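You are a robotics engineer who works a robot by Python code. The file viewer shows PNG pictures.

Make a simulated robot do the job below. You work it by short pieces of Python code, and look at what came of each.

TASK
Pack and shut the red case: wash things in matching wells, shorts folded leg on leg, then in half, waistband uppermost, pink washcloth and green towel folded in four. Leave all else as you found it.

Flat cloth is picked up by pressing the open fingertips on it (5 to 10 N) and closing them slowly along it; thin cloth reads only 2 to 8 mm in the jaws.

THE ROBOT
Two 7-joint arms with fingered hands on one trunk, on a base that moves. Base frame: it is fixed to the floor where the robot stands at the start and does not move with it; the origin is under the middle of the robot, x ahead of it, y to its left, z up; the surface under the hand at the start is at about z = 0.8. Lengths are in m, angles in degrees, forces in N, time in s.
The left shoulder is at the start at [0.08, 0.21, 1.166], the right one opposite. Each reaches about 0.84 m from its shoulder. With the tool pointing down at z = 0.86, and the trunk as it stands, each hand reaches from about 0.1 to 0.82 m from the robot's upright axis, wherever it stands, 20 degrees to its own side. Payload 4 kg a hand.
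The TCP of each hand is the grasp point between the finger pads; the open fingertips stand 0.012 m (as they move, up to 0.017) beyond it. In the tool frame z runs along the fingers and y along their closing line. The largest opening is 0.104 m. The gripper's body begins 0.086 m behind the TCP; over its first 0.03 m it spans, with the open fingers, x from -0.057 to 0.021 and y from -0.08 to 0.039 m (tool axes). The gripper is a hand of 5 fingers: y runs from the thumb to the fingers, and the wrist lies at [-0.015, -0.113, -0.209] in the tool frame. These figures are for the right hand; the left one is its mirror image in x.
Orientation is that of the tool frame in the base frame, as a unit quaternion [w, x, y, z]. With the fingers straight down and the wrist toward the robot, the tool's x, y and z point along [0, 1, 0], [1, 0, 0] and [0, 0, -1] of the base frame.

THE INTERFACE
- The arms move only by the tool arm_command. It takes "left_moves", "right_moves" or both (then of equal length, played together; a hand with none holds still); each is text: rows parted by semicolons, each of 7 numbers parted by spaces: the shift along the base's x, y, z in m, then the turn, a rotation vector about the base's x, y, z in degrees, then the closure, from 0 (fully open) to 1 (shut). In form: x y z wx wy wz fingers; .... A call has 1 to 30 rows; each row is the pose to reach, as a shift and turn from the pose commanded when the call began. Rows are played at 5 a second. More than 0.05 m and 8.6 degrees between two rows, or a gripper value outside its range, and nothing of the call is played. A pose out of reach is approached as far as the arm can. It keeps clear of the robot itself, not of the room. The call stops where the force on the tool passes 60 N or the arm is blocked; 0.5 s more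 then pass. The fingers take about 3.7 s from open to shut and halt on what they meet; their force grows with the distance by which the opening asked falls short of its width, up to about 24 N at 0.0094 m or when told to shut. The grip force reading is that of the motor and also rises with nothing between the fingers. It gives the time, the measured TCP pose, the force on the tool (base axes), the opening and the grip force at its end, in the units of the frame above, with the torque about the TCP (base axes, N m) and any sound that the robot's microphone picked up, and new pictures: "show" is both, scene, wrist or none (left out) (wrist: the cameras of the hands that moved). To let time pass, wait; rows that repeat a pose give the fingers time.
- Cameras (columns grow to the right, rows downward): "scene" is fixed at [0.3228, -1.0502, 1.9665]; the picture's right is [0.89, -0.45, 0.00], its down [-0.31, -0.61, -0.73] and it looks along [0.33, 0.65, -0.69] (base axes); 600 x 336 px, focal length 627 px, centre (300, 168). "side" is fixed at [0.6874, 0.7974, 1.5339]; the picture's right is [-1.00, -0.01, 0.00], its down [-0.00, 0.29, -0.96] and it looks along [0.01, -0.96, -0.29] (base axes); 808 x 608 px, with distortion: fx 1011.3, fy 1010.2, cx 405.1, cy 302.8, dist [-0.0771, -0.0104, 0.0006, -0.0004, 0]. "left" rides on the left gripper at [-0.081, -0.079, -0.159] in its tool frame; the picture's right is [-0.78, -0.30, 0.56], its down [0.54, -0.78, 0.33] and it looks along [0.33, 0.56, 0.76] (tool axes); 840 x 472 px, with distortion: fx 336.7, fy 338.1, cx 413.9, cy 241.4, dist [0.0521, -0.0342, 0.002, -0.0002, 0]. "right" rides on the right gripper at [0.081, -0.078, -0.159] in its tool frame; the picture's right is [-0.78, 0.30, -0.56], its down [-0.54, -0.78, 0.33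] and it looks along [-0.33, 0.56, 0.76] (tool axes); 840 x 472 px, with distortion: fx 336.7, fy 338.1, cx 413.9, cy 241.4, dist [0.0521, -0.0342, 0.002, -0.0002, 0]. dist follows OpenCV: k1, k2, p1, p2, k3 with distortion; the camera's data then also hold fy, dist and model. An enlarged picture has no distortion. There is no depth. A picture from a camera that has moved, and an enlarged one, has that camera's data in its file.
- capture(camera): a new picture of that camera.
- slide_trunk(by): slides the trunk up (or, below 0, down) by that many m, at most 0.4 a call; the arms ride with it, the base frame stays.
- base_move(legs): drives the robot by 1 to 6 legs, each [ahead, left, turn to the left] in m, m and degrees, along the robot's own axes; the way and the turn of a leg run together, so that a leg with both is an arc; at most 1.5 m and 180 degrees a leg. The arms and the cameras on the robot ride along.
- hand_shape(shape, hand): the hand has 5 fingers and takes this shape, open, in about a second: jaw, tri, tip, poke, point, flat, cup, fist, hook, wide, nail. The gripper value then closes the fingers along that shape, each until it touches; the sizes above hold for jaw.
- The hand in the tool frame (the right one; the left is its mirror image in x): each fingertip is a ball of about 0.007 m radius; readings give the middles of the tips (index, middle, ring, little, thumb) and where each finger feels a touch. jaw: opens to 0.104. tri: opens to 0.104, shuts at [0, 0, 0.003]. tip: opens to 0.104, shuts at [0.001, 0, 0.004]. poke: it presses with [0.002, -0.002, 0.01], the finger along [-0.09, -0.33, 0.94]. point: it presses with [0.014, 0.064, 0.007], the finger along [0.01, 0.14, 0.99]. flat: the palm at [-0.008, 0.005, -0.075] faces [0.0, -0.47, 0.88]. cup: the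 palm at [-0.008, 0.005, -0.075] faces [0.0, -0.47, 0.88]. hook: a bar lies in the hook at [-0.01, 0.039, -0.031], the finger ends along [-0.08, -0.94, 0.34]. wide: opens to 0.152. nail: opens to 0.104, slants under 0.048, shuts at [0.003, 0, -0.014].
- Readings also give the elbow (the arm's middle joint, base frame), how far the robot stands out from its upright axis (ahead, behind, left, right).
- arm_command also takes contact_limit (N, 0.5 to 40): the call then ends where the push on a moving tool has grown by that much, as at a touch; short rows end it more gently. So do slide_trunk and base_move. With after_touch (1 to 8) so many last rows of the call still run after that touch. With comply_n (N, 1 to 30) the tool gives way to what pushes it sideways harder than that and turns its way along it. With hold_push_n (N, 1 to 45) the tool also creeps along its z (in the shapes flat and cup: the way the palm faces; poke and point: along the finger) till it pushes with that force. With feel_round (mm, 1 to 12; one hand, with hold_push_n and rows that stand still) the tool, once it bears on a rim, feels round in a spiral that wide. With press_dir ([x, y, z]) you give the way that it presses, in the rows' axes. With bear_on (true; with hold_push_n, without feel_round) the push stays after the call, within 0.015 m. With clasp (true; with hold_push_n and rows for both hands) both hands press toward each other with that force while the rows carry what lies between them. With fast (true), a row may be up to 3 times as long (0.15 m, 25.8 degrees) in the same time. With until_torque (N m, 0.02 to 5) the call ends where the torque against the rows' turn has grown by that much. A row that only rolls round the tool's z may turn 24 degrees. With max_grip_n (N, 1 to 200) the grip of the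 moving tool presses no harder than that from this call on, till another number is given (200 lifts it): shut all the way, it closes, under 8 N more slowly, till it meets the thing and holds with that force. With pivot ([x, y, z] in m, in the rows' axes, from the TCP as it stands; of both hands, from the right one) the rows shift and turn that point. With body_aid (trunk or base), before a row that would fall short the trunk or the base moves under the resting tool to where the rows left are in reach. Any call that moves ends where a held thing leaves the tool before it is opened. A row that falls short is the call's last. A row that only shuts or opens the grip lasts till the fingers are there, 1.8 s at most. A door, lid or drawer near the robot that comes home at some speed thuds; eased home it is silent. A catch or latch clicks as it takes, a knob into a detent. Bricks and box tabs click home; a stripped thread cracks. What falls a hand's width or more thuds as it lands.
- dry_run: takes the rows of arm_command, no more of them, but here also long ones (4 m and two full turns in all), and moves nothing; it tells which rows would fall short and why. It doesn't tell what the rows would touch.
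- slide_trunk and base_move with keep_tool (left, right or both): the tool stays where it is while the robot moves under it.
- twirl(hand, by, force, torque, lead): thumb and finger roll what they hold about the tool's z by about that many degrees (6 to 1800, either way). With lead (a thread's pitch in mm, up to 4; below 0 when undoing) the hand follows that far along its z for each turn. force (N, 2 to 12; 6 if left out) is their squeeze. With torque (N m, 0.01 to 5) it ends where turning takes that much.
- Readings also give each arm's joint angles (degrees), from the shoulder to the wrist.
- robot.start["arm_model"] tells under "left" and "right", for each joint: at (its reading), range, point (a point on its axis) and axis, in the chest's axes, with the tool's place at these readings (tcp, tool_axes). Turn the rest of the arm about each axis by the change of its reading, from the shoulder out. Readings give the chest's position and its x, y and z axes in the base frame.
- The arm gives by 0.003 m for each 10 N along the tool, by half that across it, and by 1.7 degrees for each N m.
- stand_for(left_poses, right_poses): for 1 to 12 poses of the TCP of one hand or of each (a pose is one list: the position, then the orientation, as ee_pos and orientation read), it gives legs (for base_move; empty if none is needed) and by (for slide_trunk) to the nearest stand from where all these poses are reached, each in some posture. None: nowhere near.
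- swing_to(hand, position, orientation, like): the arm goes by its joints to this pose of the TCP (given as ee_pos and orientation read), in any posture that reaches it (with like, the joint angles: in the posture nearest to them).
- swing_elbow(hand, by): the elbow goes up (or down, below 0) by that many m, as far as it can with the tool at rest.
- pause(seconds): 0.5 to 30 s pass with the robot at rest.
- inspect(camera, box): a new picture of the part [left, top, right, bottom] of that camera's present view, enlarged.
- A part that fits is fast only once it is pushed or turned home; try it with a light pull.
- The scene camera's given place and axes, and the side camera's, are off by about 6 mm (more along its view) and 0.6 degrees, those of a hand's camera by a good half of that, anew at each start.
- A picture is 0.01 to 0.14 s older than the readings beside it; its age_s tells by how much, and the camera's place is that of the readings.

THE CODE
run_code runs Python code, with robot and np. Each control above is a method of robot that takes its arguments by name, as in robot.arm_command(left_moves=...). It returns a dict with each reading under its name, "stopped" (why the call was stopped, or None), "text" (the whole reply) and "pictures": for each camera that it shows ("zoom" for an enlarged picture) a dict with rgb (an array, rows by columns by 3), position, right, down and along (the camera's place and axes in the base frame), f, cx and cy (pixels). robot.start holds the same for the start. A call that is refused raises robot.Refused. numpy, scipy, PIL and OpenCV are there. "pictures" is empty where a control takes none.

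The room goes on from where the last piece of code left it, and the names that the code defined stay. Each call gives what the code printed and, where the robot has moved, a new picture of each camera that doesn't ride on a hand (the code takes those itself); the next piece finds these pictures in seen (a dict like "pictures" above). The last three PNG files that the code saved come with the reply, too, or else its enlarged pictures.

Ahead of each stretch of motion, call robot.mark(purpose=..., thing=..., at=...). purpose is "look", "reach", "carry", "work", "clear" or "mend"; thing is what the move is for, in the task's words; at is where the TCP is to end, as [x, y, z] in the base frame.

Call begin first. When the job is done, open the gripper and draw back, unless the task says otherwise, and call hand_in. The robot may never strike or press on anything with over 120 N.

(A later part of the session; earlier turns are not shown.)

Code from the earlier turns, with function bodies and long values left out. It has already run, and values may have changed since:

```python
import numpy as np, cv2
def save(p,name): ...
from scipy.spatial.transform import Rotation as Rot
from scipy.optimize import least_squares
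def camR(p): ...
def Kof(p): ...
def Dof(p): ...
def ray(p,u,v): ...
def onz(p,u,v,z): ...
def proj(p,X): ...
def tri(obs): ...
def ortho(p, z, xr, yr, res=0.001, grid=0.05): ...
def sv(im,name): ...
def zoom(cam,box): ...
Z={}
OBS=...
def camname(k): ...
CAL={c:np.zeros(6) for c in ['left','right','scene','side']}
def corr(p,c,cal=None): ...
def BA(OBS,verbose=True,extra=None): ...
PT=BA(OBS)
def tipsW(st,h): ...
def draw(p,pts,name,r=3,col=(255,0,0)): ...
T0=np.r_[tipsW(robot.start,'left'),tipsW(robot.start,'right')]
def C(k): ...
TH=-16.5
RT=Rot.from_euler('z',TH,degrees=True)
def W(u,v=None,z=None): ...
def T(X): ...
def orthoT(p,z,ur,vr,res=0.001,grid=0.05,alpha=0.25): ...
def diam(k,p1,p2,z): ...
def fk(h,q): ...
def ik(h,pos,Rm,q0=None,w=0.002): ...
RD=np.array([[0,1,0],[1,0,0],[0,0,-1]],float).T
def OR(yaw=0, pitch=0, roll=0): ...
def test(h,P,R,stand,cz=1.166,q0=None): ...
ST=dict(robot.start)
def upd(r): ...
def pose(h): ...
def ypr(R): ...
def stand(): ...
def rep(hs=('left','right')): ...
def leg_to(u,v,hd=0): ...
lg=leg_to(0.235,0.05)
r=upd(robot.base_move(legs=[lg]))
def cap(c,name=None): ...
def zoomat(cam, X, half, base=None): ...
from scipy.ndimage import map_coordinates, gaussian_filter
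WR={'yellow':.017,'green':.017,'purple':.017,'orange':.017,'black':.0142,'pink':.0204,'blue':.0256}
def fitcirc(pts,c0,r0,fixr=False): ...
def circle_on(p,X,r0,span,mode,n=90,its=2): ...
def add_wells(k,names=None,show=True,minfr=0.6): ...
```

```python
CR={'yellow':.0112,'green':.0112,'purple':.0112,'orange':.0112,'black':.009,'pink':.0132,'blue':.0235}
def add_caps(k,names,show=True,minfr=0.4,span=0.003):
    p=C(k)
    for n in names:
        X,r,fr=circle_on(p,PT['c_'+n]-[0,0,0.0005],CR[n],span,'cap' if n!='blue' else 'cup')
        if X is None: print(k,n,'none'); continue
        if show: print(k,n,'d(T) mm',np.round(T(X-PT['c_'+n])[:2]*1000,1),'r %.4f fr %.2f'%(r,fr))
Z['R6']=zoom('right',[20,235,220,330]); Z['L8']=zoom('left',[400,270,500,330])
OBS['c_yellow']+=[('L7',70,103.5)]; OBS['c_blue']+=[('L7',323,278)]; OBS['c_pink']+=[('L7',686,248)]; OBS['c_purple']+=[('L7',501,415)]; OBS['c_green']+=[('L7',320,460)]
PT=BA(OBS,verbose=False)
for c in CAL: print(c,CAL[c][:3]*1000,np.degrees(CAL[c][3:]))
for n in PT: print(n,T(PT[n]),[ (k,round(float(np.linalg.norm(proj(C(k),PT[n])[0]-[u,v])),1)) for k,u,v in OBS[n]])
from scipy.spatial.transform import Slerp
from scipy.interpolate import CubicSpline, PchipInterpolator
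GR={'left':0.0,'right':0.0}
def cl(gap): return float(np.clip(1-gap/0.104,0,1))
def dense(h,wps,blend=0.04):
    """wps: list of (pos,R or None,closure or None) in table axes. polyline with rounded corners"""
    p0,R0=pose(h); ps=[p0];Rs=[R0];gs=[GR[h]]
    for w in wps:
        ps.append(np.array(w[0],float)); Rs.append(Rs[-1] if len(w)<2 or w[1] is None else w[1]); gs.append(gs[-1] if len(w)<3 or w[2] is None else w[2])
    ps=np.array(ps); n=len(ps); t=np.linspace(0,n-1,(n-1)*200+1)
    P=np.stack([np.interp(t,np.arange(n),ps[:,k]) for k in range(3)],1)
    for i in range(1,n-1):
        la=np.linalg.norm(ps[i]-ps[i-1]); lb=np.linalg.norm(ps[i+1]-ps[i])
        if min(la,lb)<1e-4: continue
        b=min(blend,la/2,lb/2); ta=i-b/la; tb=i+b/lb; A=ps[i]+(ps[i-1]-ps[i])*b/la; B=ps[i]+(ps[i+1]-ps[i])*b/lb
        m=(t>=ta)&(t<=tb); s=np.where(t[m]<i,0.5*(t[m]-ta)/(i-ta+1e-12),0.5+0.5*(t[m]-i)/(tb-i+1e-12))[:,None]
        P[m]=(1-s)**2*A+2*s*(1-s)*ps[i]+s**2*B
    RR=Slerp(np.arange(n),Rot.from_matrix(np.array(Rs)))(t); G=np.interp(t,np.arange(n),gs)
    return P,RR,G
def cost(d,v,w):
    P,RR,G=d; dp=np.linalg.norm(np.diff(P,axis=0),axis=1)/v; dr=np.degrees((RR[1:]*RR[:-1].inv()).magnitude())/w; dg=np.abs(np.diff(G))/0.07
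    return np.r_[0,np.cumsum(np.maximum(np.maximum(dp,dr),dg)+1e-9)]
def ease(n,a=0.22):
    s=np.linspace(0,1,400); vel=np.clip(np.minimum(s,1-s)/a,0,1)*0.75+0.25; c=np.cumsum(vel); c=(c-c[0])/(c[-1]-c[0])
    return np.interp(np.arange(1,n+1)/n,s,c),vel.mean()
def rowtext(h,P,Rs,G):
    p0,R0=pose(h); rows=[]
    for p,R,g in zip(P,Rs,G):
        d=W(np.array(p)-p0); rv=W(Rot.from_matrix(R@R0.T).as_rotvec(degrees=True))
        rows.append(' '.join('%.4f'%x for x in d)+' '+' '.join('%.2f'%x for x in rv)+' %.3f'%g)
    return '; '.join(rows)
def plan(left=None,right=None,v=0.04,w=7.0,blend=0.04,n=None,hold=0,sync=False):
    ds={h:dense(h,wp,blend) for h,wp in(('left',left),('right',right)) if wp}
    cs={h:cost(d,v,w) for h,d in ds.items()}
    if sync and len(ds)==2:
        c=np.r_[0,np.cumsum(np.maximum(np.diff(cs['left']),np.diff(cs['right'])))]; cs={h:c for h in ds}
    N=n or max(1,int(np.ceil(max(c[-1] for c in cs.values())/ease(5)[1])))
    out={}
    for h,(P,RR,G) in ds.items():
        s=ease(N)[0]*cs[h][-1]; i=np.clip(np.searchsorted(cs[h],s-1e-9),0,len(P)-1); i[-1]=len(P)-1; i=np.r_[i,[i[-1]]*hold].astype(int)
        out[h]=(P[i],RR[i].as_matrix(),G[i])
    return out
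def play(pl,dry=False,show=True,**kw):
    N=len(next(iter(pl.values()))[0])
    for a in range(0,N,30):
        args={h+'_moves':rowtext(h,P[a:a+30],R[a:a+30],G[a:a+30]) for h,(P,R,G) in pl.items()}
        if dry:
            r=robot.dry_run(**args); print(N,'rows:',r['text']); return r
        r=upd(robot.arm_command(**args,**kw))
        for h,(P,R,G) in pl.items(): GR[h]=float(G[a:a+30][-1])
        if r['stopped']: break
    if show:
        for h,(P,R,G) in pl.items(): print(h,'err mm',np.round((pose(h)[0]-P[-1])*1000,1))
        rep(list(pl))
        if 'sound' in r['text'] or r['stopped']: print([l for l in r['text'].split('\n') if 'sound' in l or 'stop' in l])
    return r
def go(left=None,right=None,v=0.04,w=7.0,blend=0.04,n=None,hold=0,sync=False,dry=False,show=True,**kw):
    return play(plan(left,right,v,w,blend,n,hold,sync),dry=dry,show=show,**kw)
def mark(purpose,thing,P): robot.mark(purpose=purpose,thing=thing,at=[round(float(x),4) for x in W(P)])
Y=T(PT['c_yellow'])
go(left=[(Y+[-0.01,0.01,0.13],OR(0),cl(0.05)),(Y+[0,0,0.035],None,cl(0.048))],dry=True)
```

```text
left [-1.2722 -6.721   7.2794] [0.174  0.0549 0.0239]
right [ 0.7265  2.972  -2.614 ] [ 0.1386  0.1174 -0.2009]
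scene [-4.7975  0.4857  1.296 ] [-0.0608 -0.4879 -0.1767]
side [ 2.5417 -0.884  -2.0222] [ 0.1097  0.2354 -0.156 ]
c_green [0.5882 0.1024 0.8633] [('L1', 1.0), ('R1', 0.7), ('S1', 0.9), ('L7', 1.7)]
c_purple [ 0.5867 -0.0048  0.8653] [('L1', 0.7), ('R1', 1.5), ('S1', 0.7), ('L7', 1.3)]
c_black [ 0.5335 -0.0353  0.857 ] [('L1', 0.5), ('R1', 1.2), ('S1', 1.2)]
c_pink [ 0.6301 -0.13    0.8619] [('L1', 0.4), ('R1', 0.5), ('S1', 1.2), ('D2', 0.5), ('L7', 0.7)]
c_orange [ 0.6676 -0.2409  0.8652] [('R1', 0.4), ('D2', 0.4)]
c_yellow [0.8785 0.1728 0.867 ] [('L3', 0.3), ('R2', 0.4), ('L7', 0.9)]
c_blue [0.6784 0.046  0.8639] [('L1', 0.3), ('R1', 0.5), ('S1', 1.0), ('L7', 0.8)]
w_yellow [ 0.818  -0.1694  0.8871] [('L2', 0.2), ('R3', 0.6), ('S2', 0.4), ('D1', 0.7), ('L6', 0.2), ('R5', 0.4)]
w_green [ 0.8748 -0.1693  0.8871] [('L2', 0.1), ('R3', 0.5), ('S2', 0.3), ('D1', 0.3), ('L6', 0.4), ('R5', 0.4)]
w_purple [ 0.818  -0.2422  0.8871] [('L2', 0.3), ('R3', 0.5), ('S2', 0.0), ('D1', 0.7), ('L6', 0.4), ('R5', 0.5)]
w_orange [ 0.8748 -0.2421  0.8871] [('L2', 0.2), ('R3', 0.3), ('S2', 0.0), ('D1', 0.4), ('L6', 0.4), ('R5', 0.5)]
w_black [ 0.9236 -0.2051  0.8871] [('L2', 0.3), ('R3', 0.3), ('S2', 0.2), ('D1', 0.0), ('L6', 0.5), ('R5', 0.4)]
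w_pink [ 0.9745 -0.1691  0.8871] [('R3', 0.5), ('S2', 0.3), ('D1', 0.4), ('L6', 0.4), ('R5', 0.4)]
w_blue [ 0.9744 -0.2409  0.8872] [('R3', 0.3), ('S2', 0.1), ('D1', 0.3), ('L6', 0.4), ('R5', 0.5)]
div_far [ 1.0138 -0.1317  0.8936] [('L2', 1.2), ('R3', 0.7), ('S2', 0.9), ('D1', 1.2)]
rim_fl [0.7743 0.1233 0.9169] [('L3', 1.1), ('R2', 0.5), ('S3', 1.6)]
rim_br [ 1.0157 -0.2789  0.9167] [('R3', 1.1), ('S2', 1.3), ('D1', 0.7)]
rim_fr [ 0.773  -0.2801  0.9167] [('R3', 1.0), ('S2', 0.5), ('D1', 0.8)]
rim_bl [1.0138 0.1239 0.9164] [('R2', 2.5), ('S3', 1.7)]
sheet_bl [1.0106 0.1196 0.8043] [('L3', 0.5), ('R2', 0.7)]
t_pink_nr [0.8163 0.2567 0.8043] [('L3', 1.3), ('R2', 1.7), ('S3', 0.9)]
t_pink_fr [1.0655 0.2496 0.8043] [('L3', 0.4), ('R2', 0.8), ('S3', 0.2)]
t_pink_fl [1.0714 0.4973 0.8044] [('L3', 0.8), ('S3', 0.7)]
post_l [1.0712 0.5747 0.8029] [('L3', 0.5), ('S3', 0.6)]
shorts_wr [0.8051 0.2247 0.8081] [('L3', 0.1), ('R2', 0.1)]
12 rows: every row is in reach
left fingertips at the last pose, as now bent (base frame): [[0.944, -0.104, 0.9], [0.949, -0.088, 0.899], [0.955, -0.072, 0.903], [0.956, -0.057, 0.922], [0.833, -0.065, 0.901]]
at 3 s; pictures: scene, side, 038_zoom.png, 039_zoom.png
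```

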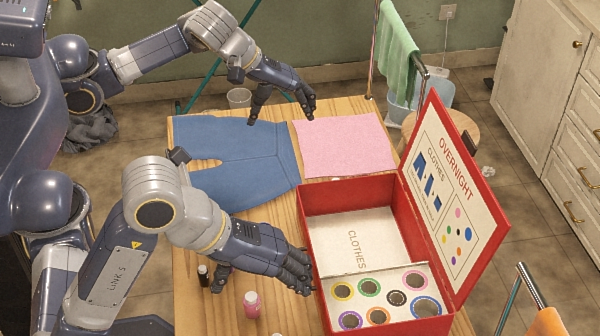

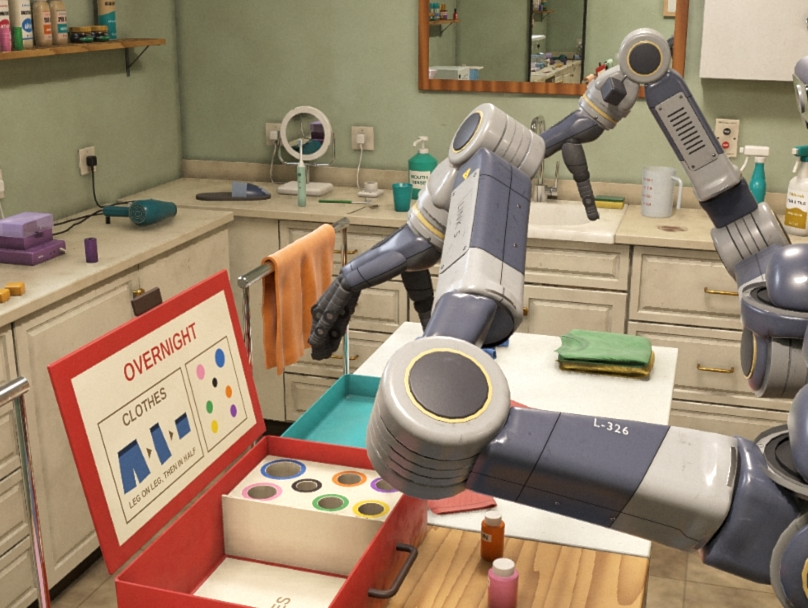

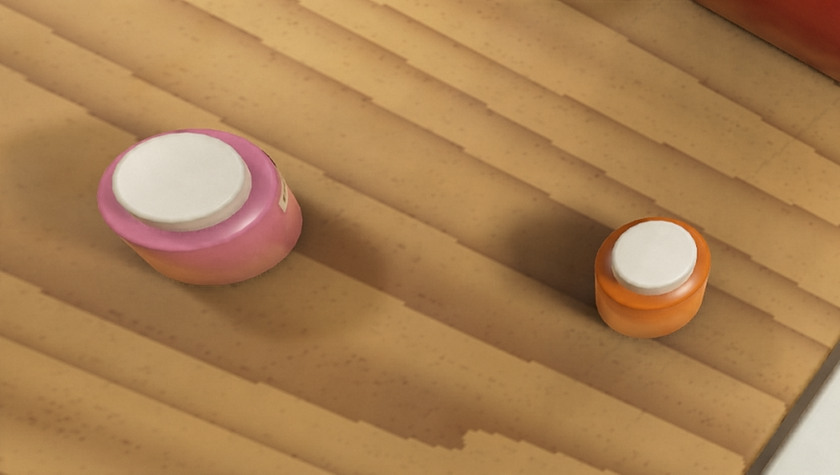

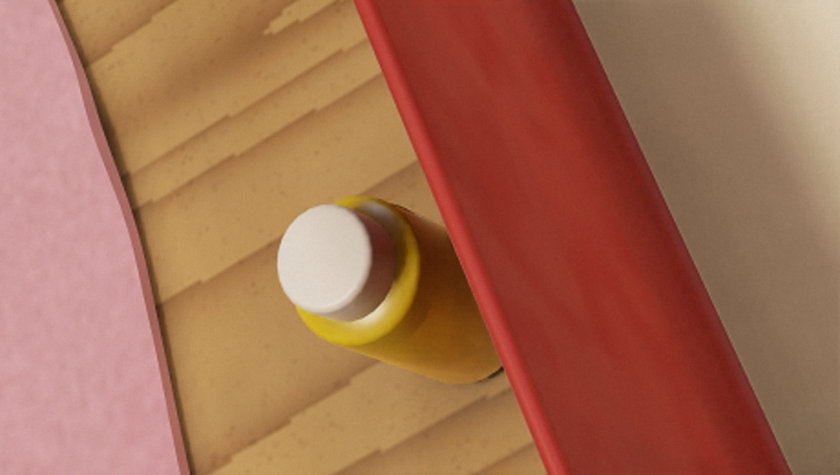

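```python
mark('reach','yellow bottle',Y+[0,0,-0.003])
r=upd(robot.hand_shape(shape='tri',hand='left')); print(ST['left_fingertips'])
r=go(left=[(Y+[-0.01,0.01,0.13],OR(0),cl(0.05)),(Y+[0,0,0.03],None,cl(0.046))],blend=0.06)
print(ST['left_fingertips'])
l=cap('left','a.png')
Z['L9']=zoomat('left',PT['c_yellow'],110,l)
draw(C('L9'),list(tipsW(ST,'left')),'b.png',0.007)
add_caps('L9',['yellow'])
```

```text
[[-0.008, 0.0574, 0.0034], [0.0087, 0.0589, 0.0041], [0.0251, -0.0071, -0.0537], [0.0361, -0.0094, -0.056], [-0.0003, -0.0594, 0.0025]]
left err mm [-0.5  0.4 -0.3]
left T [0.878  0.1732 0.8967] ypr [ 0.2 -0.1  0.2] gap 0.0464 gf 0.0 F [-0.2  0.1  0.7] q [ 27.  75. -82.  73.  46. -68.  50.]
stand (array([0.2331, 0.049 ]), 0.0) chest z 1.1657 t 7.2 stopped None
[[-0.0091, 0.0304, 0.0045], [0.0078, 0.0304, 0.0051], [0.025, -0.0066, -0.0546], [0.0377, -0.0081, -0.0612], [-0.0004, -0.0315, 0.0034]]
L9 yellow d(T) mm [ 0.3 -1. ] r 0.0121 fr 0.42
at 7 s; pictures: scene, side, a.png, b.png
```

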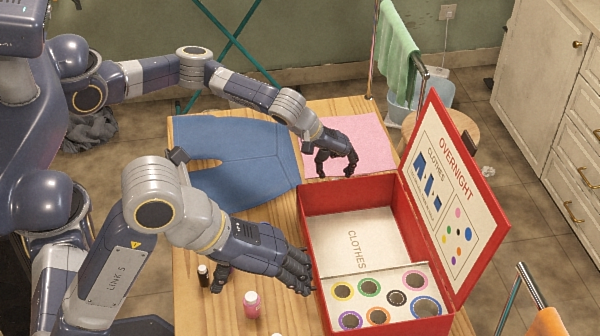

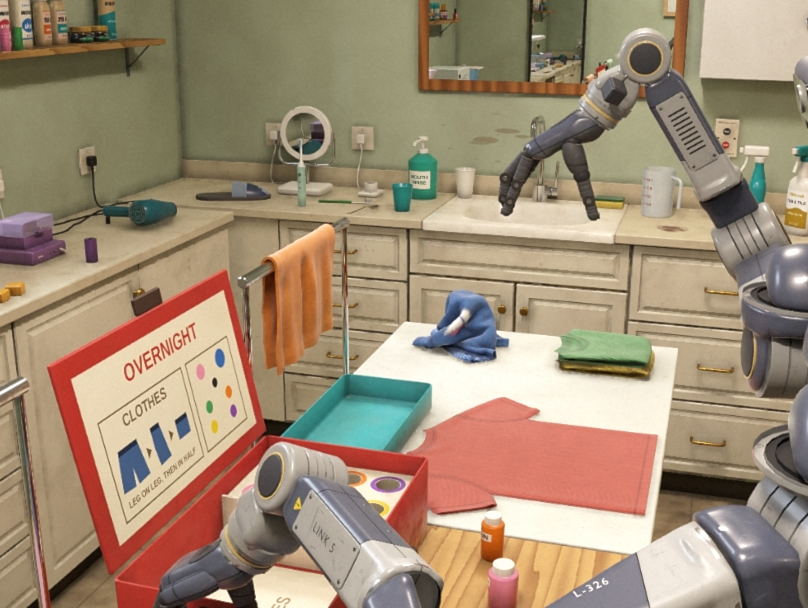

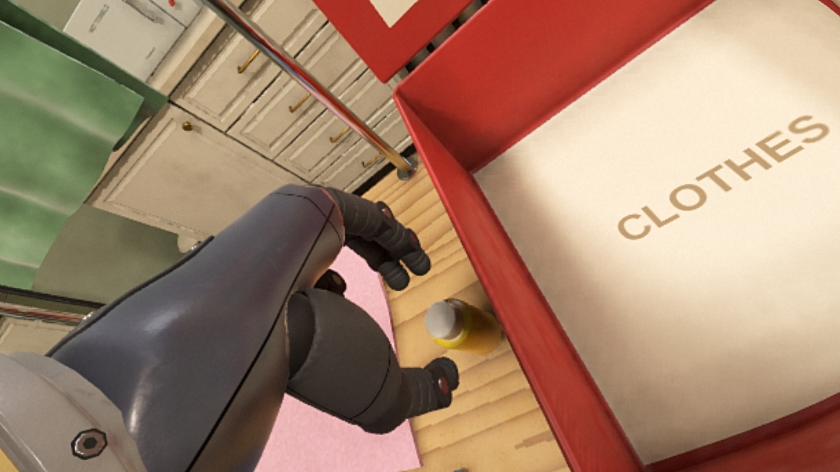

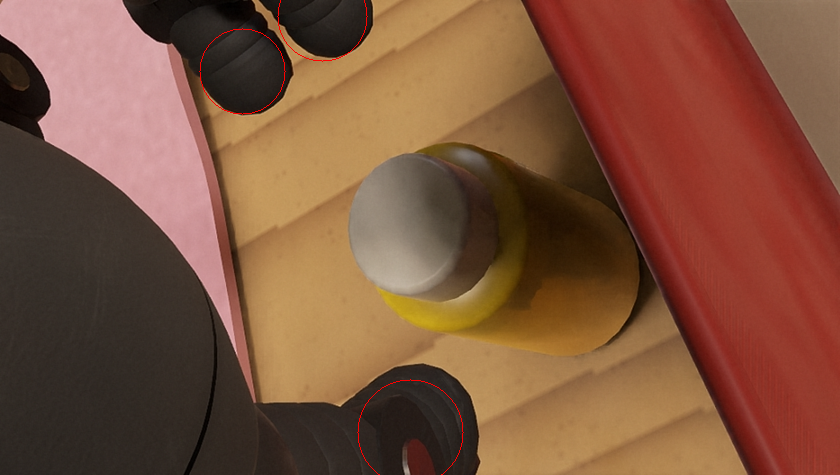

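```python
BR={'yellow':.0155,'green':.0155,'purple':.0155,'orange':.0155,'black':.012,'pink':.0185,'blue':.0235}
def circ(X,r,n=72,ax=None):
    a=np.linspace(0,2*np.pi,n); P=np.c_[np.cos(a),np.sin(a),0*a]*r
    if ax is not None: P=Rot.align_vectors([ax],[[0,0,1]])[0].apply(P)
    return np.array(X)+P
def overlay(p,curves,name=None,cols=None):
    im=np.ascontiguousarray(np.asarray(p['rgb']).astype(np.uint8)).copy()
    for i,c in enumerate(curves):
        uv=proj(p,c); uv=uv[np.abs(uv).max(1)<5000]
        if len(uv)>1: cv2.polylines(im,[np.round(uv*16).astype(np.int32)],False,(cols[i] if cols else (255,0,0)),1,cv2.LINE_AA,4)
    if name: sv(im,name)
    return im
X=PT['c_yellow']; print(T(onz(C('L9'),409,223,X[2])))
overlay(C('L9'),[circ(X,0.0112),circ(X-[0,0,0.012],0.0112),circ(X-[0,0,0.015],0.0155),circ([X[0],X[1],0.803],0.0155)],'a.png');
```

```text
[0.8819 0.1741 0.867 ]
at 7 s; pictures: a.png
```

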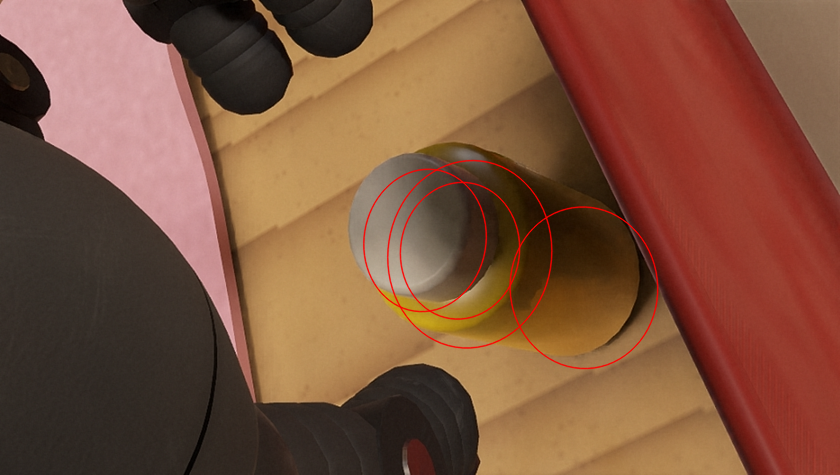

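```python
Z['L10']=zoom('left',[330,60,560,230]); Z['L11']=zoom('left',[370,225,470,310])
draw(C('L10'),[PT['rim_bl'],PT['sheet_bl'],PT['t_pink_fr']],'a.png')
draw(C('L11'),list(tipsW(ST,'left')),'b.png',0.007)
Z['S9']=zoom('scene',[300,140,380,185])
draw(C('S9'),list(tipsW(ST,'left'))+[PT['c_yellow']],'c.png',0.007)
```

```text
at 7 s; pictures: a.png, b.png, c.png
```

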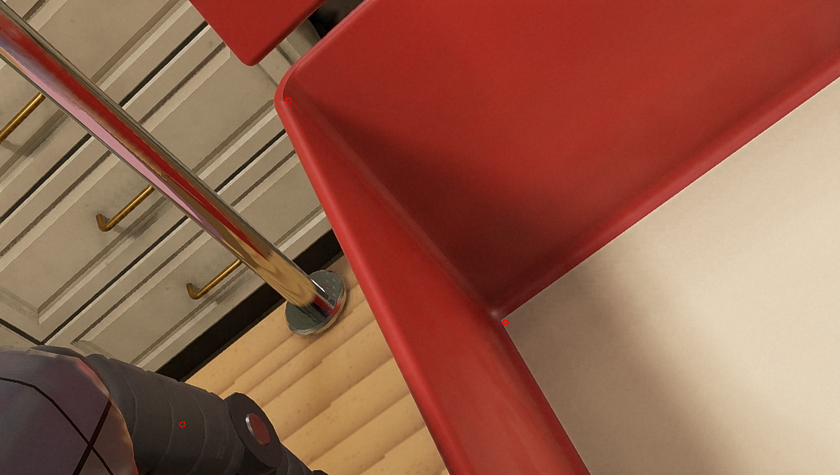

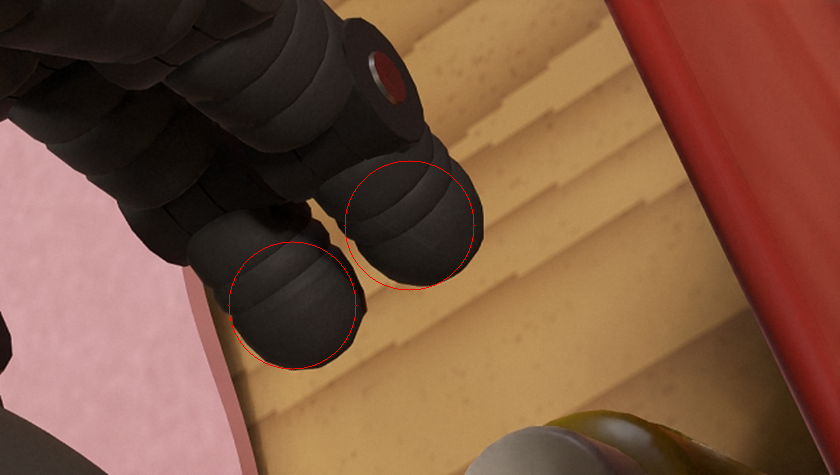

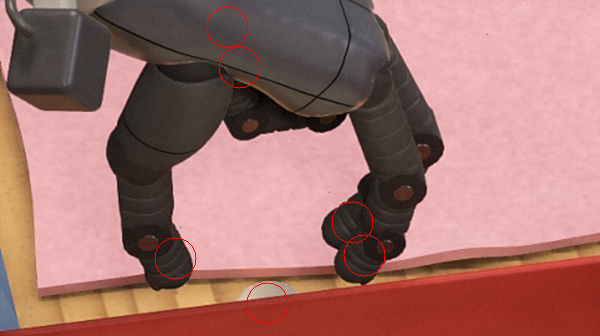

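```python
VIEW={k:('A'+k[0]) for k in ['L1','L2','L3','L4','L5','R1','R2','R3','R4']}
VIEW.update({k:'BL' for k in ['L6','L7','L8']}); VIEW.update({k:'BR' for k in ['R5','R6']}); VIEW.update({k:'CL' for k in ['L9','L10','L11']})
STANCE={'AL':0,'AR':0}; 
tp=tipsW(ST,'left'); TIP={'f_i1':(tp[0],'CL'),'f_m1':(tp[1],'CL'),'f_t1':(tp[4],'CL'),'f_lt0':(T0[4],'AL'),'f_rt0':(T0[9],'AR')}
TOBS={'f_i1':[('L11',417,220),('S9',356,262)],'f_m1':[('L11',299,303),('S9',343,229)],'f_t1':[('L9',420,423),('S9',168,268)],'f_lt0':[('D3',568,535),('S4',104,276)],'f_rt0':[('D3',546,164),('S5',90,292)]}
OBS['c_yellow']+=[('L9',409,223),('L8',324,259)]; OBS['sheet_bl']+=[('L10',498,320)]
OBS['c_orange']+=[('R6',654,255)]; OBS['c_pink']+=[('R6',181,177)]
VOFF={}; SOFF={0:np.zeros(3)}
def vxf(vid,voff,soff):
    # returns R,t of the correction for things that ride on that pose
    R=np.eye(3); t=np.zeros(3)
    if vid in voff: t=t+voff[vid]
    if vid in STANCE:
        s=soff[STANCE[vid]]; R=Rot.from_euler('z',s[2]).as_matrix(); t=t+[s[0],s[1],0]
    return R,t
def Cx(k,cal,voff,soff):
    p=corr(Z[k],camname(k),cal)
    if k in VIEW:
        R,t=vxf(VIEW[k],voff,soff); p['position']=R@p['position']+t
        for a in('right','down','along'): p[a]=R@p[a]
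    return p
def C(k): return Cx(k,CAL,VOFF,SOFF)
def BA2(verbose=True):
    global PT
    names=list(OBS); cams=list(CAL); vids=sorted(set(VIEW.values())|{v[1] for v in TIP.values()}); sids=sorted(set(STANCE.values()))
    X0=[PT[n] if n in PT else tri([(C(k),u,v) for k,u,v in OBS[n]])[0] for n in names]
    x0=np.r_[np.concatenate([CAL[c] for c in cams]),np.concatenate([VOFF.get(v,np.zeros(3)) for v in vids]),np.concatenate([SOFF.get(s,np.zeros(3)) for s in sids]),np.ravel(X0)]
    a=24+3*len(vids); b=a+3*len(sids)
    def un(x): return {c:x[6*i:6*i+6] for i,c in enumerate(cams)},dict(zip(vids,x[24:a].reshape(-1,3))),dict(zip(sids,x[a:b].reshape(-1,3))),x[b:].reshape(-1,3)
    byk={}
    for i,n in enumerate(names):
        for k,u,v in OBS[n]: byk.setdefault(k,[]).append((i,u,v,{'w':0.0002,'c':0.0005}.get(n[0],0.001)))
    for j,n in enumerate(TIP):
        for k,u,v in TOBS[n]: byk.setdefault(k,[]).append((len(names)+j,u,v,0.0008 if k[0] in 'LR' else 0.0012))
    byk={k:np.array(v) for k,v in byk.items()}
    def f(x):
        cal,voff,soff,X=un(x); r=[]
        Xt=[(lambda R,t:R@TIP[n][0]+t)(*vxf(TIP[n][1],voff,soff)) for n in TIP]; XA=np.r_[X,Xt]
        for k,o in byk.items():
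            p=Cx(k,cal,voff,soff); Xi=XA[o[:,0].astype(int)]; d=np.linalg.norm(Xi-p['position'],axis=1)
            r.append(((proj(p,Xi)-o[:,1:3])/np.hypot(0.7,o[:,3]*p['f']/d)[:,None]).ravel())
        for c in cams: r.append(cal[c]/np.array((0.004,)*3+(0.004,)*3 if c in('left','right') else (0.005,0.005,0.009,0.007,0.007,0.007)))
        r.append(x[24:a]/0.0007); r.append((x[a:b].reshape(-1,3)/[0.002,0.002,0.002]).ravel())
        for pre,s in (('w_',0.0002),('rim_',0.001),('t_',0.001)):
            zz=np.array([Xi[2] for n,Xi in zip(names,X) if n.startswith(pre)]); r.append((zz-zz.mean())/s)
        return np.concatenate(r)
    s=least_squares(f,x0,loss='soft_l1',f_scale=2.0,x_scale=0.001)
    cal,voff,soff,X=un(s.x); CAL.update({c:v.copy() for c,v in cal.items()}); VOFF.update(voff); SOFF.update(soff); PT=dict(zip(names,X))
    print('cost',s.cost)
    for c in cams: print(c,np.round(CAL[c][:3]*1000,1),np.round(np.degrees(CAL[c][3:]),2))
    print({v:np.round(T(o)*1000,1).tolist() for v,o in VOFF.items()},SOFF)
    if verbose:
        for n in names: print(n,T(PT[n]),[(k,round(float(np.linalg.norm(proj(C(k),PT[n])[0]-[u,v])),1)) for k,u,v in OBS[n]])
BA2()
```

```text
cost 36.80735942254426
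left [-2.  -6.1  8.7] [ 0.22 -0.07 -0.08]
right [-0.4 -0.5 -2.4] [ 0.15  0.12 -0.17]
scene [-1.7 -2.2  3.8] [-0.06 -0.52 -0.12]
side [ 1.4 -2.6  0.7] [ 0.02  0.13 -0.21]
{'AL': [0.5, -0.1, -0.1], 'AR': [-0.3, 0.0, -0.2], 'BL': [0.8, 0.3, 0.0], 'BR': [-0.4, -0.3, 0.2], 'CL': [-0.5, 0.0, 0.0]} {0: array([ 0.0012, -0.0011,  0.0001])}
c_green [0.5905 0.1037 0.8658] [('L1', 1.5), ('R1', 1.1), ('S1', 0.6), ('L7', 2.8)]
c_purple [ 0.5893 -0.003   0.8672] [('L1', 1.0), ('R1', 0.9), ('S1', 0.8), ('L7', 0.6)]
c_black [ 0.536  -0.0334  0.8594] [('L1', 0.5), ('R1', 1.1), ('S1', 0.9)]
c_pink [ 0.633  -0.1278  0.863 ] [('L1', 0.7), ('R1', 1.2), ('S1', 0.6), ('D2', 1.2), ('L7', 1.0), ('R6', 1.3)]
c_orange [ 0.6705 -0.2381  0.8664] [('R1', 0.9), ('D2', 0.9), ('R6', 0.1)]
c_yellow [0.8815 0.1754 0.8675] [('L3', 0.9), ('R2', 0.5), ('L7', 1.7), ('L9', 1.9), ('L8', 4.1)]
c_blue [0.6805 0.0478 0.8658] [('L1', 0.5), ('R1', 0.7), ('S1', 1.4), ('L7', 0.7)]
w_yellow [ 0.8204 -0.1668  0.8879] [('L2', 0.3), ('R3', 0.4), ('S2', 0.2), ('D1', 0.2), ('L6', 0.1), ('R5', 0.3)]
w_green [ 0.8772 -0.1667  0.8879] [('L2', 0.2), ('R3', 0.3), ('S2', 0.2), ('D1', 0.1), ('L6', 0.0), ('R5', 0.2)]
w_purple [ 0.8205 -0.2396  0.8879] [('L2', 0.3), ('R3', 0.3), ('S2', 0.1), ('D1', 0.3), ('L6', 0.2), ('R5', 0.2)]
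w_orange [ 0.8772 -0.2394  0.8879] [('L2', 0.3), ('R3', 0.2), ('S2', 0.0), ('D1', 0.2), ('L6', 0.1), ('R5', 0.1)]
w_black [ 0.926  -0.2025  0.8879] [('L2', 0.1), ('R3', 0.2), ('S2', 0.1), ('D1', 0.1), ('L6', 0.1), ('R5', 0.1)]
w_pink [ 0.9768 -0.1665  0.8879] [('R3', 0.2), ('S2', 0.2), ('D1', 0.0), ('L6', 0.2), ('R5', 0.1)]
w_blue [ 0.9768 -0.2383  0.8879] [('R3', 0.2), ('S2', 0.1), ('D1', 0.0), ('L6', 0.1), ('R5', 0.1)]
div_far [ 1.016  -0.1292  0.8945] [('L2', 0.8), ('R3', 0.7), ('S2', 1.1), ('D1', 0.6)]
rim_fl [0.7765 0.1253 0.918 ] [('L3', 1.1), ('R2', 0.7), ('S3', 1.3)]
rim_br [ 1.0182 -0.2761  0.9173] [('R3', 0.9), ('S2', 1.3), ('D1', 0.8)]
rim_fr [ 0.7757 -0.2773  0.9174] [('R3', 1.2), ('S2', 0.3), ('D1', 1.3)]
rim_bl [1.0164 0.1269 0.9163] [('R2', 1.9), ('S3', 1.9)]
sheet_bl [1.0133 0.1224 0.805 ] [('L3', 0.9), ('R2', 0.8), ('L10', 2.4)]
t_pink_nr [0.8188 0.2584 0.8053] [('L3', 1.4), ('R2', 1.1), ('S3', 1.2)]
t_pink_fr [1.0677 0.2518 0.8054] [('L3', 0.6), ('R2', 0.6), ('S3', 0.3)]
t_pink_fl [1.0736 0.4994 0.8056] [('L3', 0.9), ('S3', 0.8)]
post_l [1.0739 0.5774 0.8034] [('L3', 0.8), ('S3', 0.8)]
shorts_wr [0.8068 0.226  0.8104] [('L3', 0.2), ('R2', 0.1)]
at 7 s; pictures: none, as the robot has not moved
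```

```python
Y=T(PT['c_yellow']); G=Y+[0.0012,0,-0.0018]
mark('reach','yellow bottle',G)
r=go(left=[(G+[0,0,0.012],OR(0),cl(0.042)),(G,None,cl(0.038))],v=0.015,show=False)
r=go(left=[(G,OR(0),1.0)],n=1,max_grip_n=12)
print(r['text'])
Z['L12']=zoom('left',[330,225,530,365])
```

```text
left err mm [-0.3  0.6  0.8]
left T [0.8824 0.1761 0.8665] ypr [-0.3 -0.4 -0.1] gap 0.0304 gf 0.0 F [-0.1  0.9  1.4] q [ 27.  72. -83.  71.  44. -64.  48.]
stand (array([0.2331, 0.049 ]), 0.0) chest z 1.1657 t 9.5 stopped None
clock: 9.5
left_ee_pos: [0.8961, -0.0818, 0.8665]
left_orientation: [-0.002, 0.803, 0.596, -0.003]
left_wrist_force: [0.2, 0.9, 1.4]
left_moment: [-0.06, 0.03, -0.03]
left_finger_gap: 0.0304
left_finger_force: 0.0
left_shape: tri
left_fingertips: [[-0.009, 0.0201, 0.0041], [0.0095, 0.0199, 0.0036], [0.025, -0.0066, -0.0546], [0.0362, -0.0076, -0.0616], [0.0002, -0.023, 0.0033]]
left_joint angles: [26.6, 71.7, -82.9, 70.7, 44.0, -63.8, 48.5]
left_elbow: [0.653, 0.234, 1.069]
right_ee_pos: [0.5015, -0.5497, 1.2563]
right_orientation: [-0.001, 0.799, 0.601, 0.0]
right_wrist_force: [0.2, 0.2, -2.0]
right_moment: [0.0, -0.21, 0.08]
right_finger_gap: 0.1036
right_finger_force: 0.0
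right_shape: jaw
right_fingertips: [[0.0062, 0.0579, 0.0029], [-0.0105, 0.0581, 0.0042], [-0.0278, 0.0589, -0.0003], [-0.043, 0.057, -0.0194], [0.0002, -0.0588, 0.0017]]
right_joint angles: [79.5, 102.9, -33.5, 79.1, 90.3, -110.5, 6.0]
right_elbow: [0.22, -0.533, 1.216]
left joints allow a turn about the tool's z of: [90.0, -90.0]
trunk travel left (down, up): [-0.541, 0.299]
robot x, y, heading: [0.2374, -0.0192, -16.5]
stands out: [0.71, 0.27, 0.43, 0.56]
chest position: [0.2442, -0.0178, 1.1657]
chest axes: [[0.9604, -0.2787, -0.0026], [0.2787, 0.9604, 0.001], [0.0022, -0.0016, 1.0]]
at 10 s; pictures: scene, side, 052_zoom.png
```

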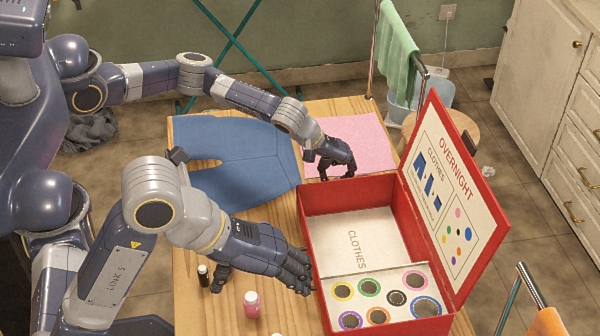

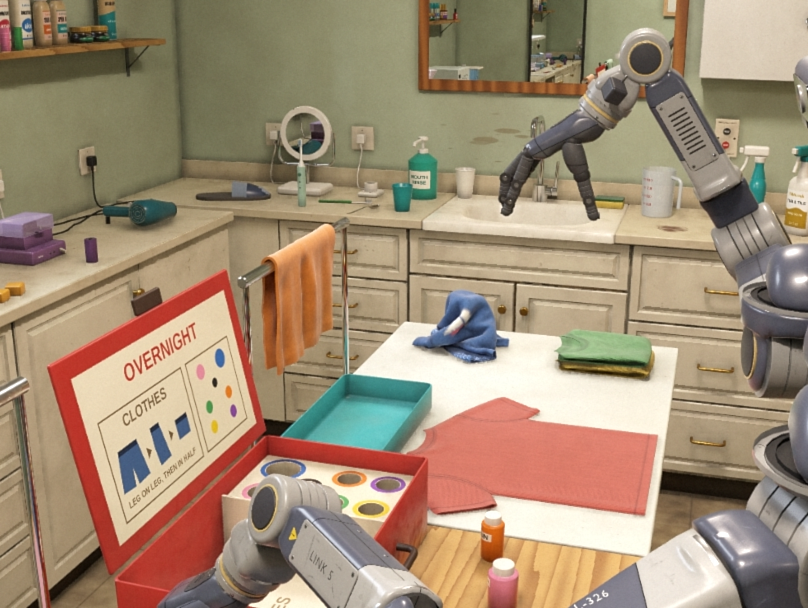

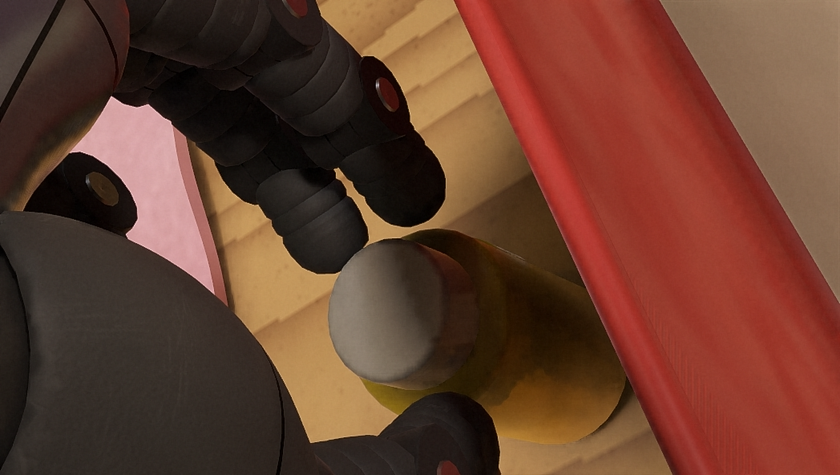

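```python
r=robot.capture(camera='left'); print(r['text']); upd(r)
Z['L12']=zoom('left',[330,225,530,365])
```

```text
taken
at 10 s; pictures: 055_zoom.png
```

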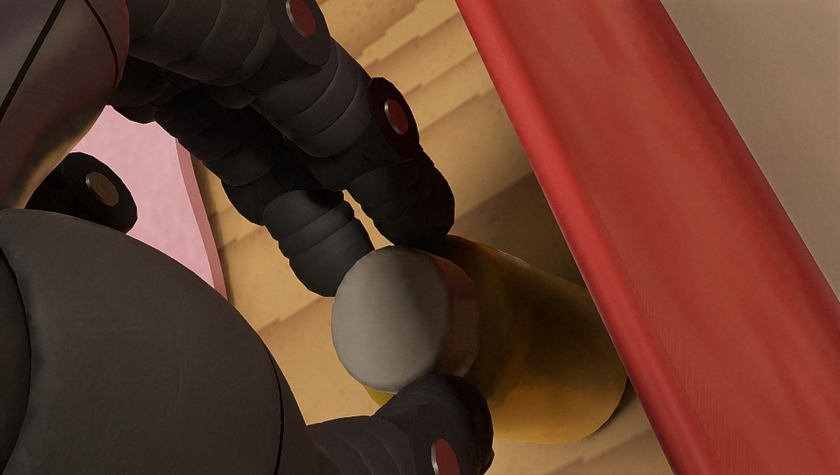

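```python
def grip(hs,g,n=1,**kw):
    if isinstance(hs,str): hs=[hs]
    r=upd(robot.arm_command(**{h+'_moves':'; '.join(['0 0 0 0 0 0 %.3f'%g]*n) for h in hs},**kw))
    for h in hs: GR[h]=g
    for h in hs: print(h,'gap',ST[h+'_finger_gap'],'gf',ST[h+'_finger_force'],'t',ST['clock'],[l for l in r['text'].split('\n') if 'touch' in l or 'sound' in l])
    return r
r=grip('left',1.0); print(r['text'][:900])
p,R=pose('left'); HOLD_Z=p[2]-0.8015
Wy=T(PT['w_yellow'])
H=np.array([Wy[0],Wy[1],Wy[2]+HOLD_Z+0.006])
pl=plan(left=[([p[0],p[1],1.015],OR(0)),([H[0],H[1],1.015],OR(-25)),(H,None)],blend=0.03)
print(np.round(pl['left'][0],3))
if ST['left_finger_force']>3:
    mark('carry','yellow bottle',H-[0,0,0.045])
    r=play(pl)
    l=cap('left','a.png')
    Z['L13']=zoom('left',[370,260,570,400])
```

```text
left gap 0.016 gf 8.2 t 10.6 ['left_touch: [[-0.0058, 0.0079, 0.0031], [0.0065, 0.0094, 0.0042], -, -, [0.0002, -0.0125, 0.003]]']
clock: 10.6
left_ee_pos: [0.8961, -0.0816, 0.8664]
left_orientation: [-0.002, 0.803, 0.596, -0.003]
left_wrist_force: [0.1, 1.0, 1.5]
left_mean force: [0.32, 0.91, 1.73]
left_moment: [-0.06, 0.03, -0.03]
left_finger_gap: 0.016
left_finger_force: 8.2
left_shape: tri
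left_fingertips: [[-0.0092, 0.012, 0.0041], [0.0081, 0.0135, 0.0045], [0.0247, -0.0074, -0.0572], [0.0358, -0.0081, -0.0644], [-0.0002, -0.0171, 0.0034]]
left_touch: [[-0.0058, 0.0079, 0.0031], [0.0065, 0.0094, 0.0042], -, -, [0.0002, -0.0125, 0.003]]
left_joint angles: [26.6, 71.7, -83.0, 70.7, 43.9, -63.8, 48.6]
left_elbow: [0.653, 0.234, 1.069]
right_ee_pos: [0.5015, -0.5497, 1.2563]
right_orientation: [-0.001, 0.799, 0.601, 0.0]
right_wrist_force: [0.2, 0.2, -1.9]
right_mean force: [0.16, 0.22, -1.98]
right_moment: [0.01, -0.21, 0.07]
right_finger_gap: 0.1036
right_finger_force: 0.0
right_shape: jaw
right_fingertips: [[0.0
[[ 0.882  0.176  0.881]
 [ 0.882  0.176  0.904]
 [ 0.882  0.176  0.935]
 [ 0.882  0.176  0.974]
 [ 0.88   0.165  1.011]
 [ 0.873  0.127  1.015]
 [ 0.866  0.087  1.015]
 [ 0.859  0.048  1.015]
 [ 0.852  0.01   1.015]
 [ 0.845 -0.03   1.015]
 [ 0.838 -0.069  1.015]
 [ 0.831 -0.109  1.015]
 [ 0.824 -0.146  1.015]
 [ 0.821 -0.166  0.995]
 [ 0.82  -0.167  0.973]
 [ 0.82  -0.167  0.959]]
left err mm [ 0.3 -0.5 -1.2]
left T [ 0.8207 -0.1674  0.9576] ypr [-24.6   0.4   0.2] gap 0.0136 gf 11.7 F [-0.  -0.3  0.4] q [-22.  85. -77.  42.  53. -66.  42.]
stand (array([0.2331, 0.049 ]), 0.0) chest z 1.1664 t 14.3 stopped None
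at 14 s; pictures: scene, side, a.png
```

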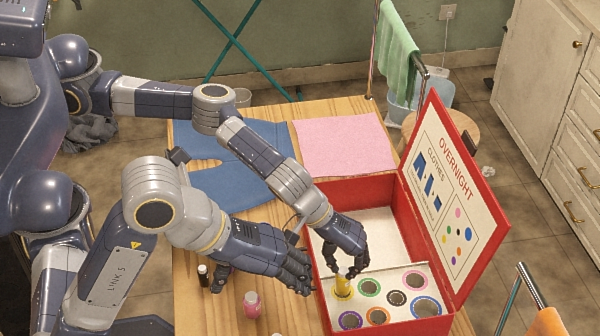

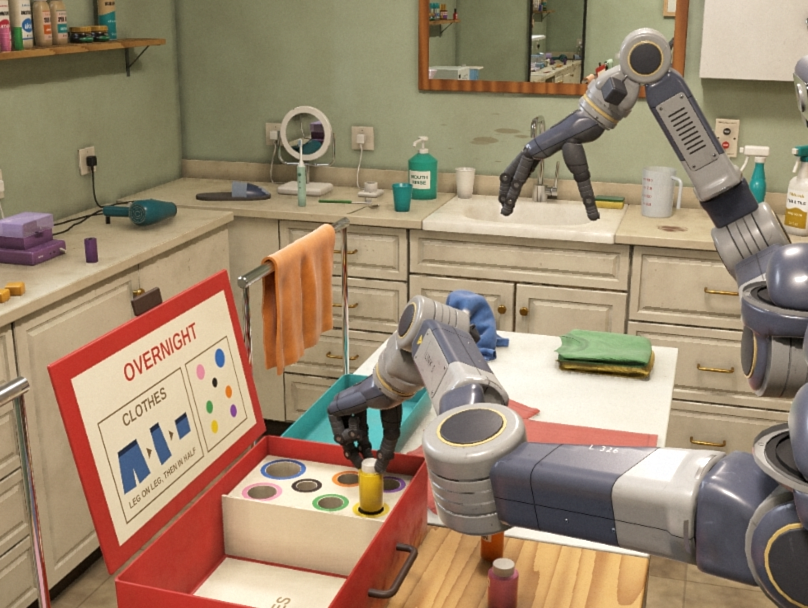

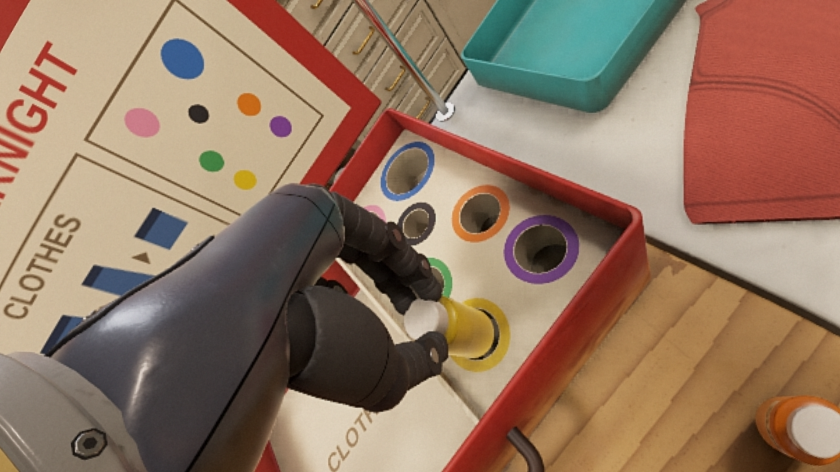

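```python
def cyl_curves(p,B,ax,r,h):
    ax=np.array(ax)/np.linalg.norm(ax); s=np.cross(ax,B-p['position']); s/=np.linalg.norm(s)
    return [circ(B,r,ax=ax),np.array([B+s*r,B+s*r+ax*h]),np.array([B-s*r,B-s*r+ax*h])]
def views3(n,h,B,ax=(0,0,1),name='a.png',hb=0.05):
    ims=[]; ps={}
    X=PT['w_'+n]+[0,0,0.025]
    for cam,half in(('scene',50),('side',68),(h,90)):
        z=zoomat(cam,X,half); p=corr(z,cam); ps[cam]=p; ps[cam+'_raw']=z
        im=overlay(p,cyl_curves(p,B,ax,BR[n],hb)+[circ(PT['w_'+n],WR[n]+0.0074)],cols=[(255,0,0)]*3+[(0,0,255)])
        u,v=proj(p,X)[0]; s=0.05*p['f']/np.dot(X-p['position'],p['along'])
        M=np.array([[250/s,0,250-u*250/s],[0,250/s,250-v*250/s]]); ims.append(cv2.warpAffine(im,M,(500,500),flags=cv2.INTER_CUBIC))
    sv(np.hstack(ims),name); return ps
p,R=pose('left'); B=W(p+R@[0,-0.003,HOLD_Z])
ps=views3('yellow','left',B); print(T(B),T(PT['w_yellow']))
Z['L14']=zoom('left',[360,125,600,300]); add_wells('L14',['purple','orange','blue','black'],minfr=2)
save(ps['left'],'b.png')
```

```text
[ 0.8185 -0.1661  0.8927] [ 0.8204 -0.1668  0.8879]
L14 purple d(T) mm [-0.  -2.3] r 0.0246 fr 1.00
L14 orange d(T) mm [ 0.1 -2.3] r 0.0246 fr 1.00
L14 blue d(T) mm [ 0.2 -2.3] r 0.0324 fr 1.00
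L14 black d(T) mm [ 0.2 -2.3] r 0.0211 fr 0.77
at 14 s; pictures: a.png, b.png
```

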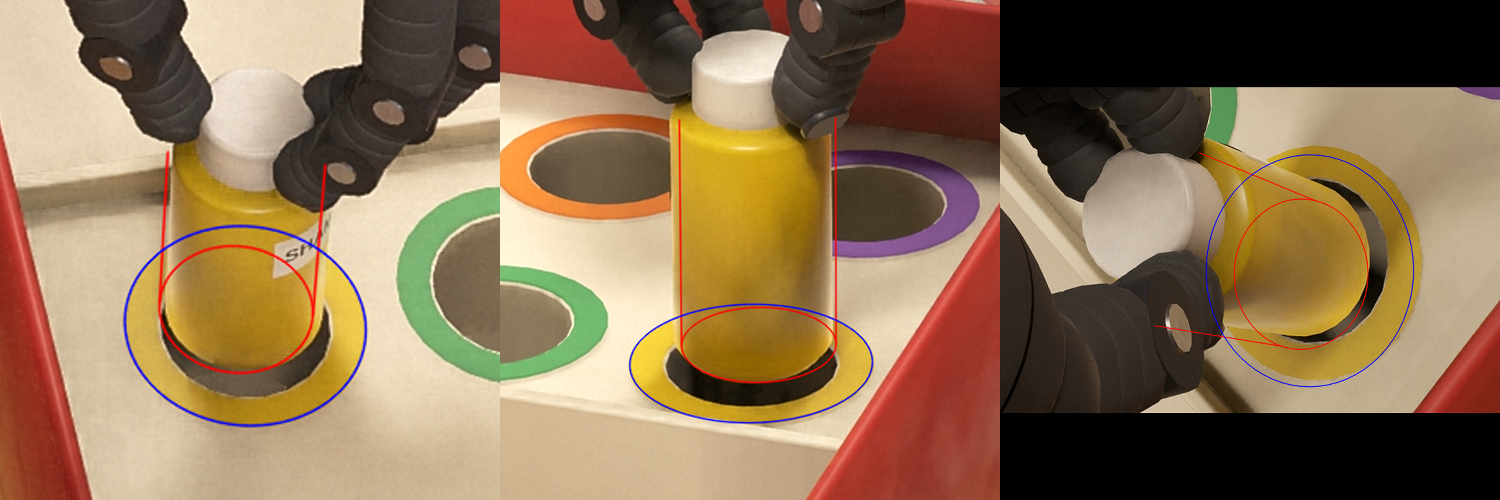

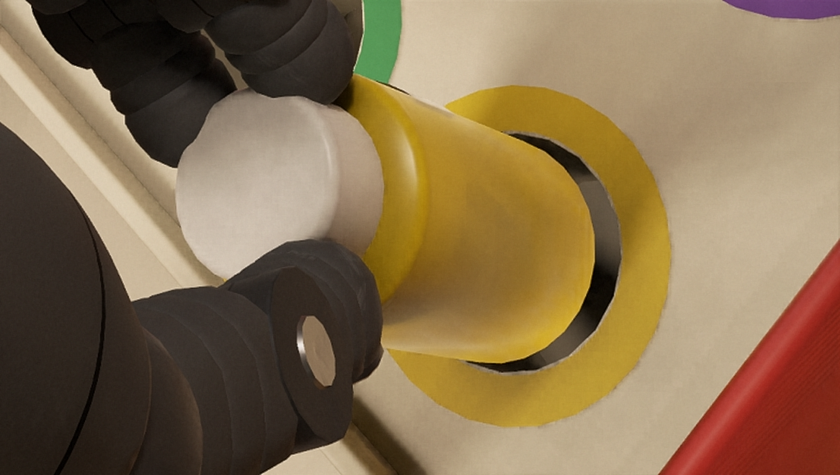

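```python
p,R=pose('left'); E=p+[0.0005,-0.0004,-0.045]
mark('carry','yellow bottle',E)
r=go(left=[(E,R)],v=0.008,contact_limit=6)
ps=views3('yellow','left',B-[0,0,0.045])
```

```text
left err mm [ 0.5 -0.1  1.1]
left T [ 0.8217 -0.1679  0.9137] ypr [-24.6   0.4   0.2] gap 0.0144 gf 12.5 F [-0.1  0.1  1.7] q [-23.  81. -78.  40.  50. -62.  43.]
stand (array([0.2331, 0.049 ]), 0.0) chest z 1.1664 t 16.5 stopped None
at 16 s; pictures: scene, side, a.png
```

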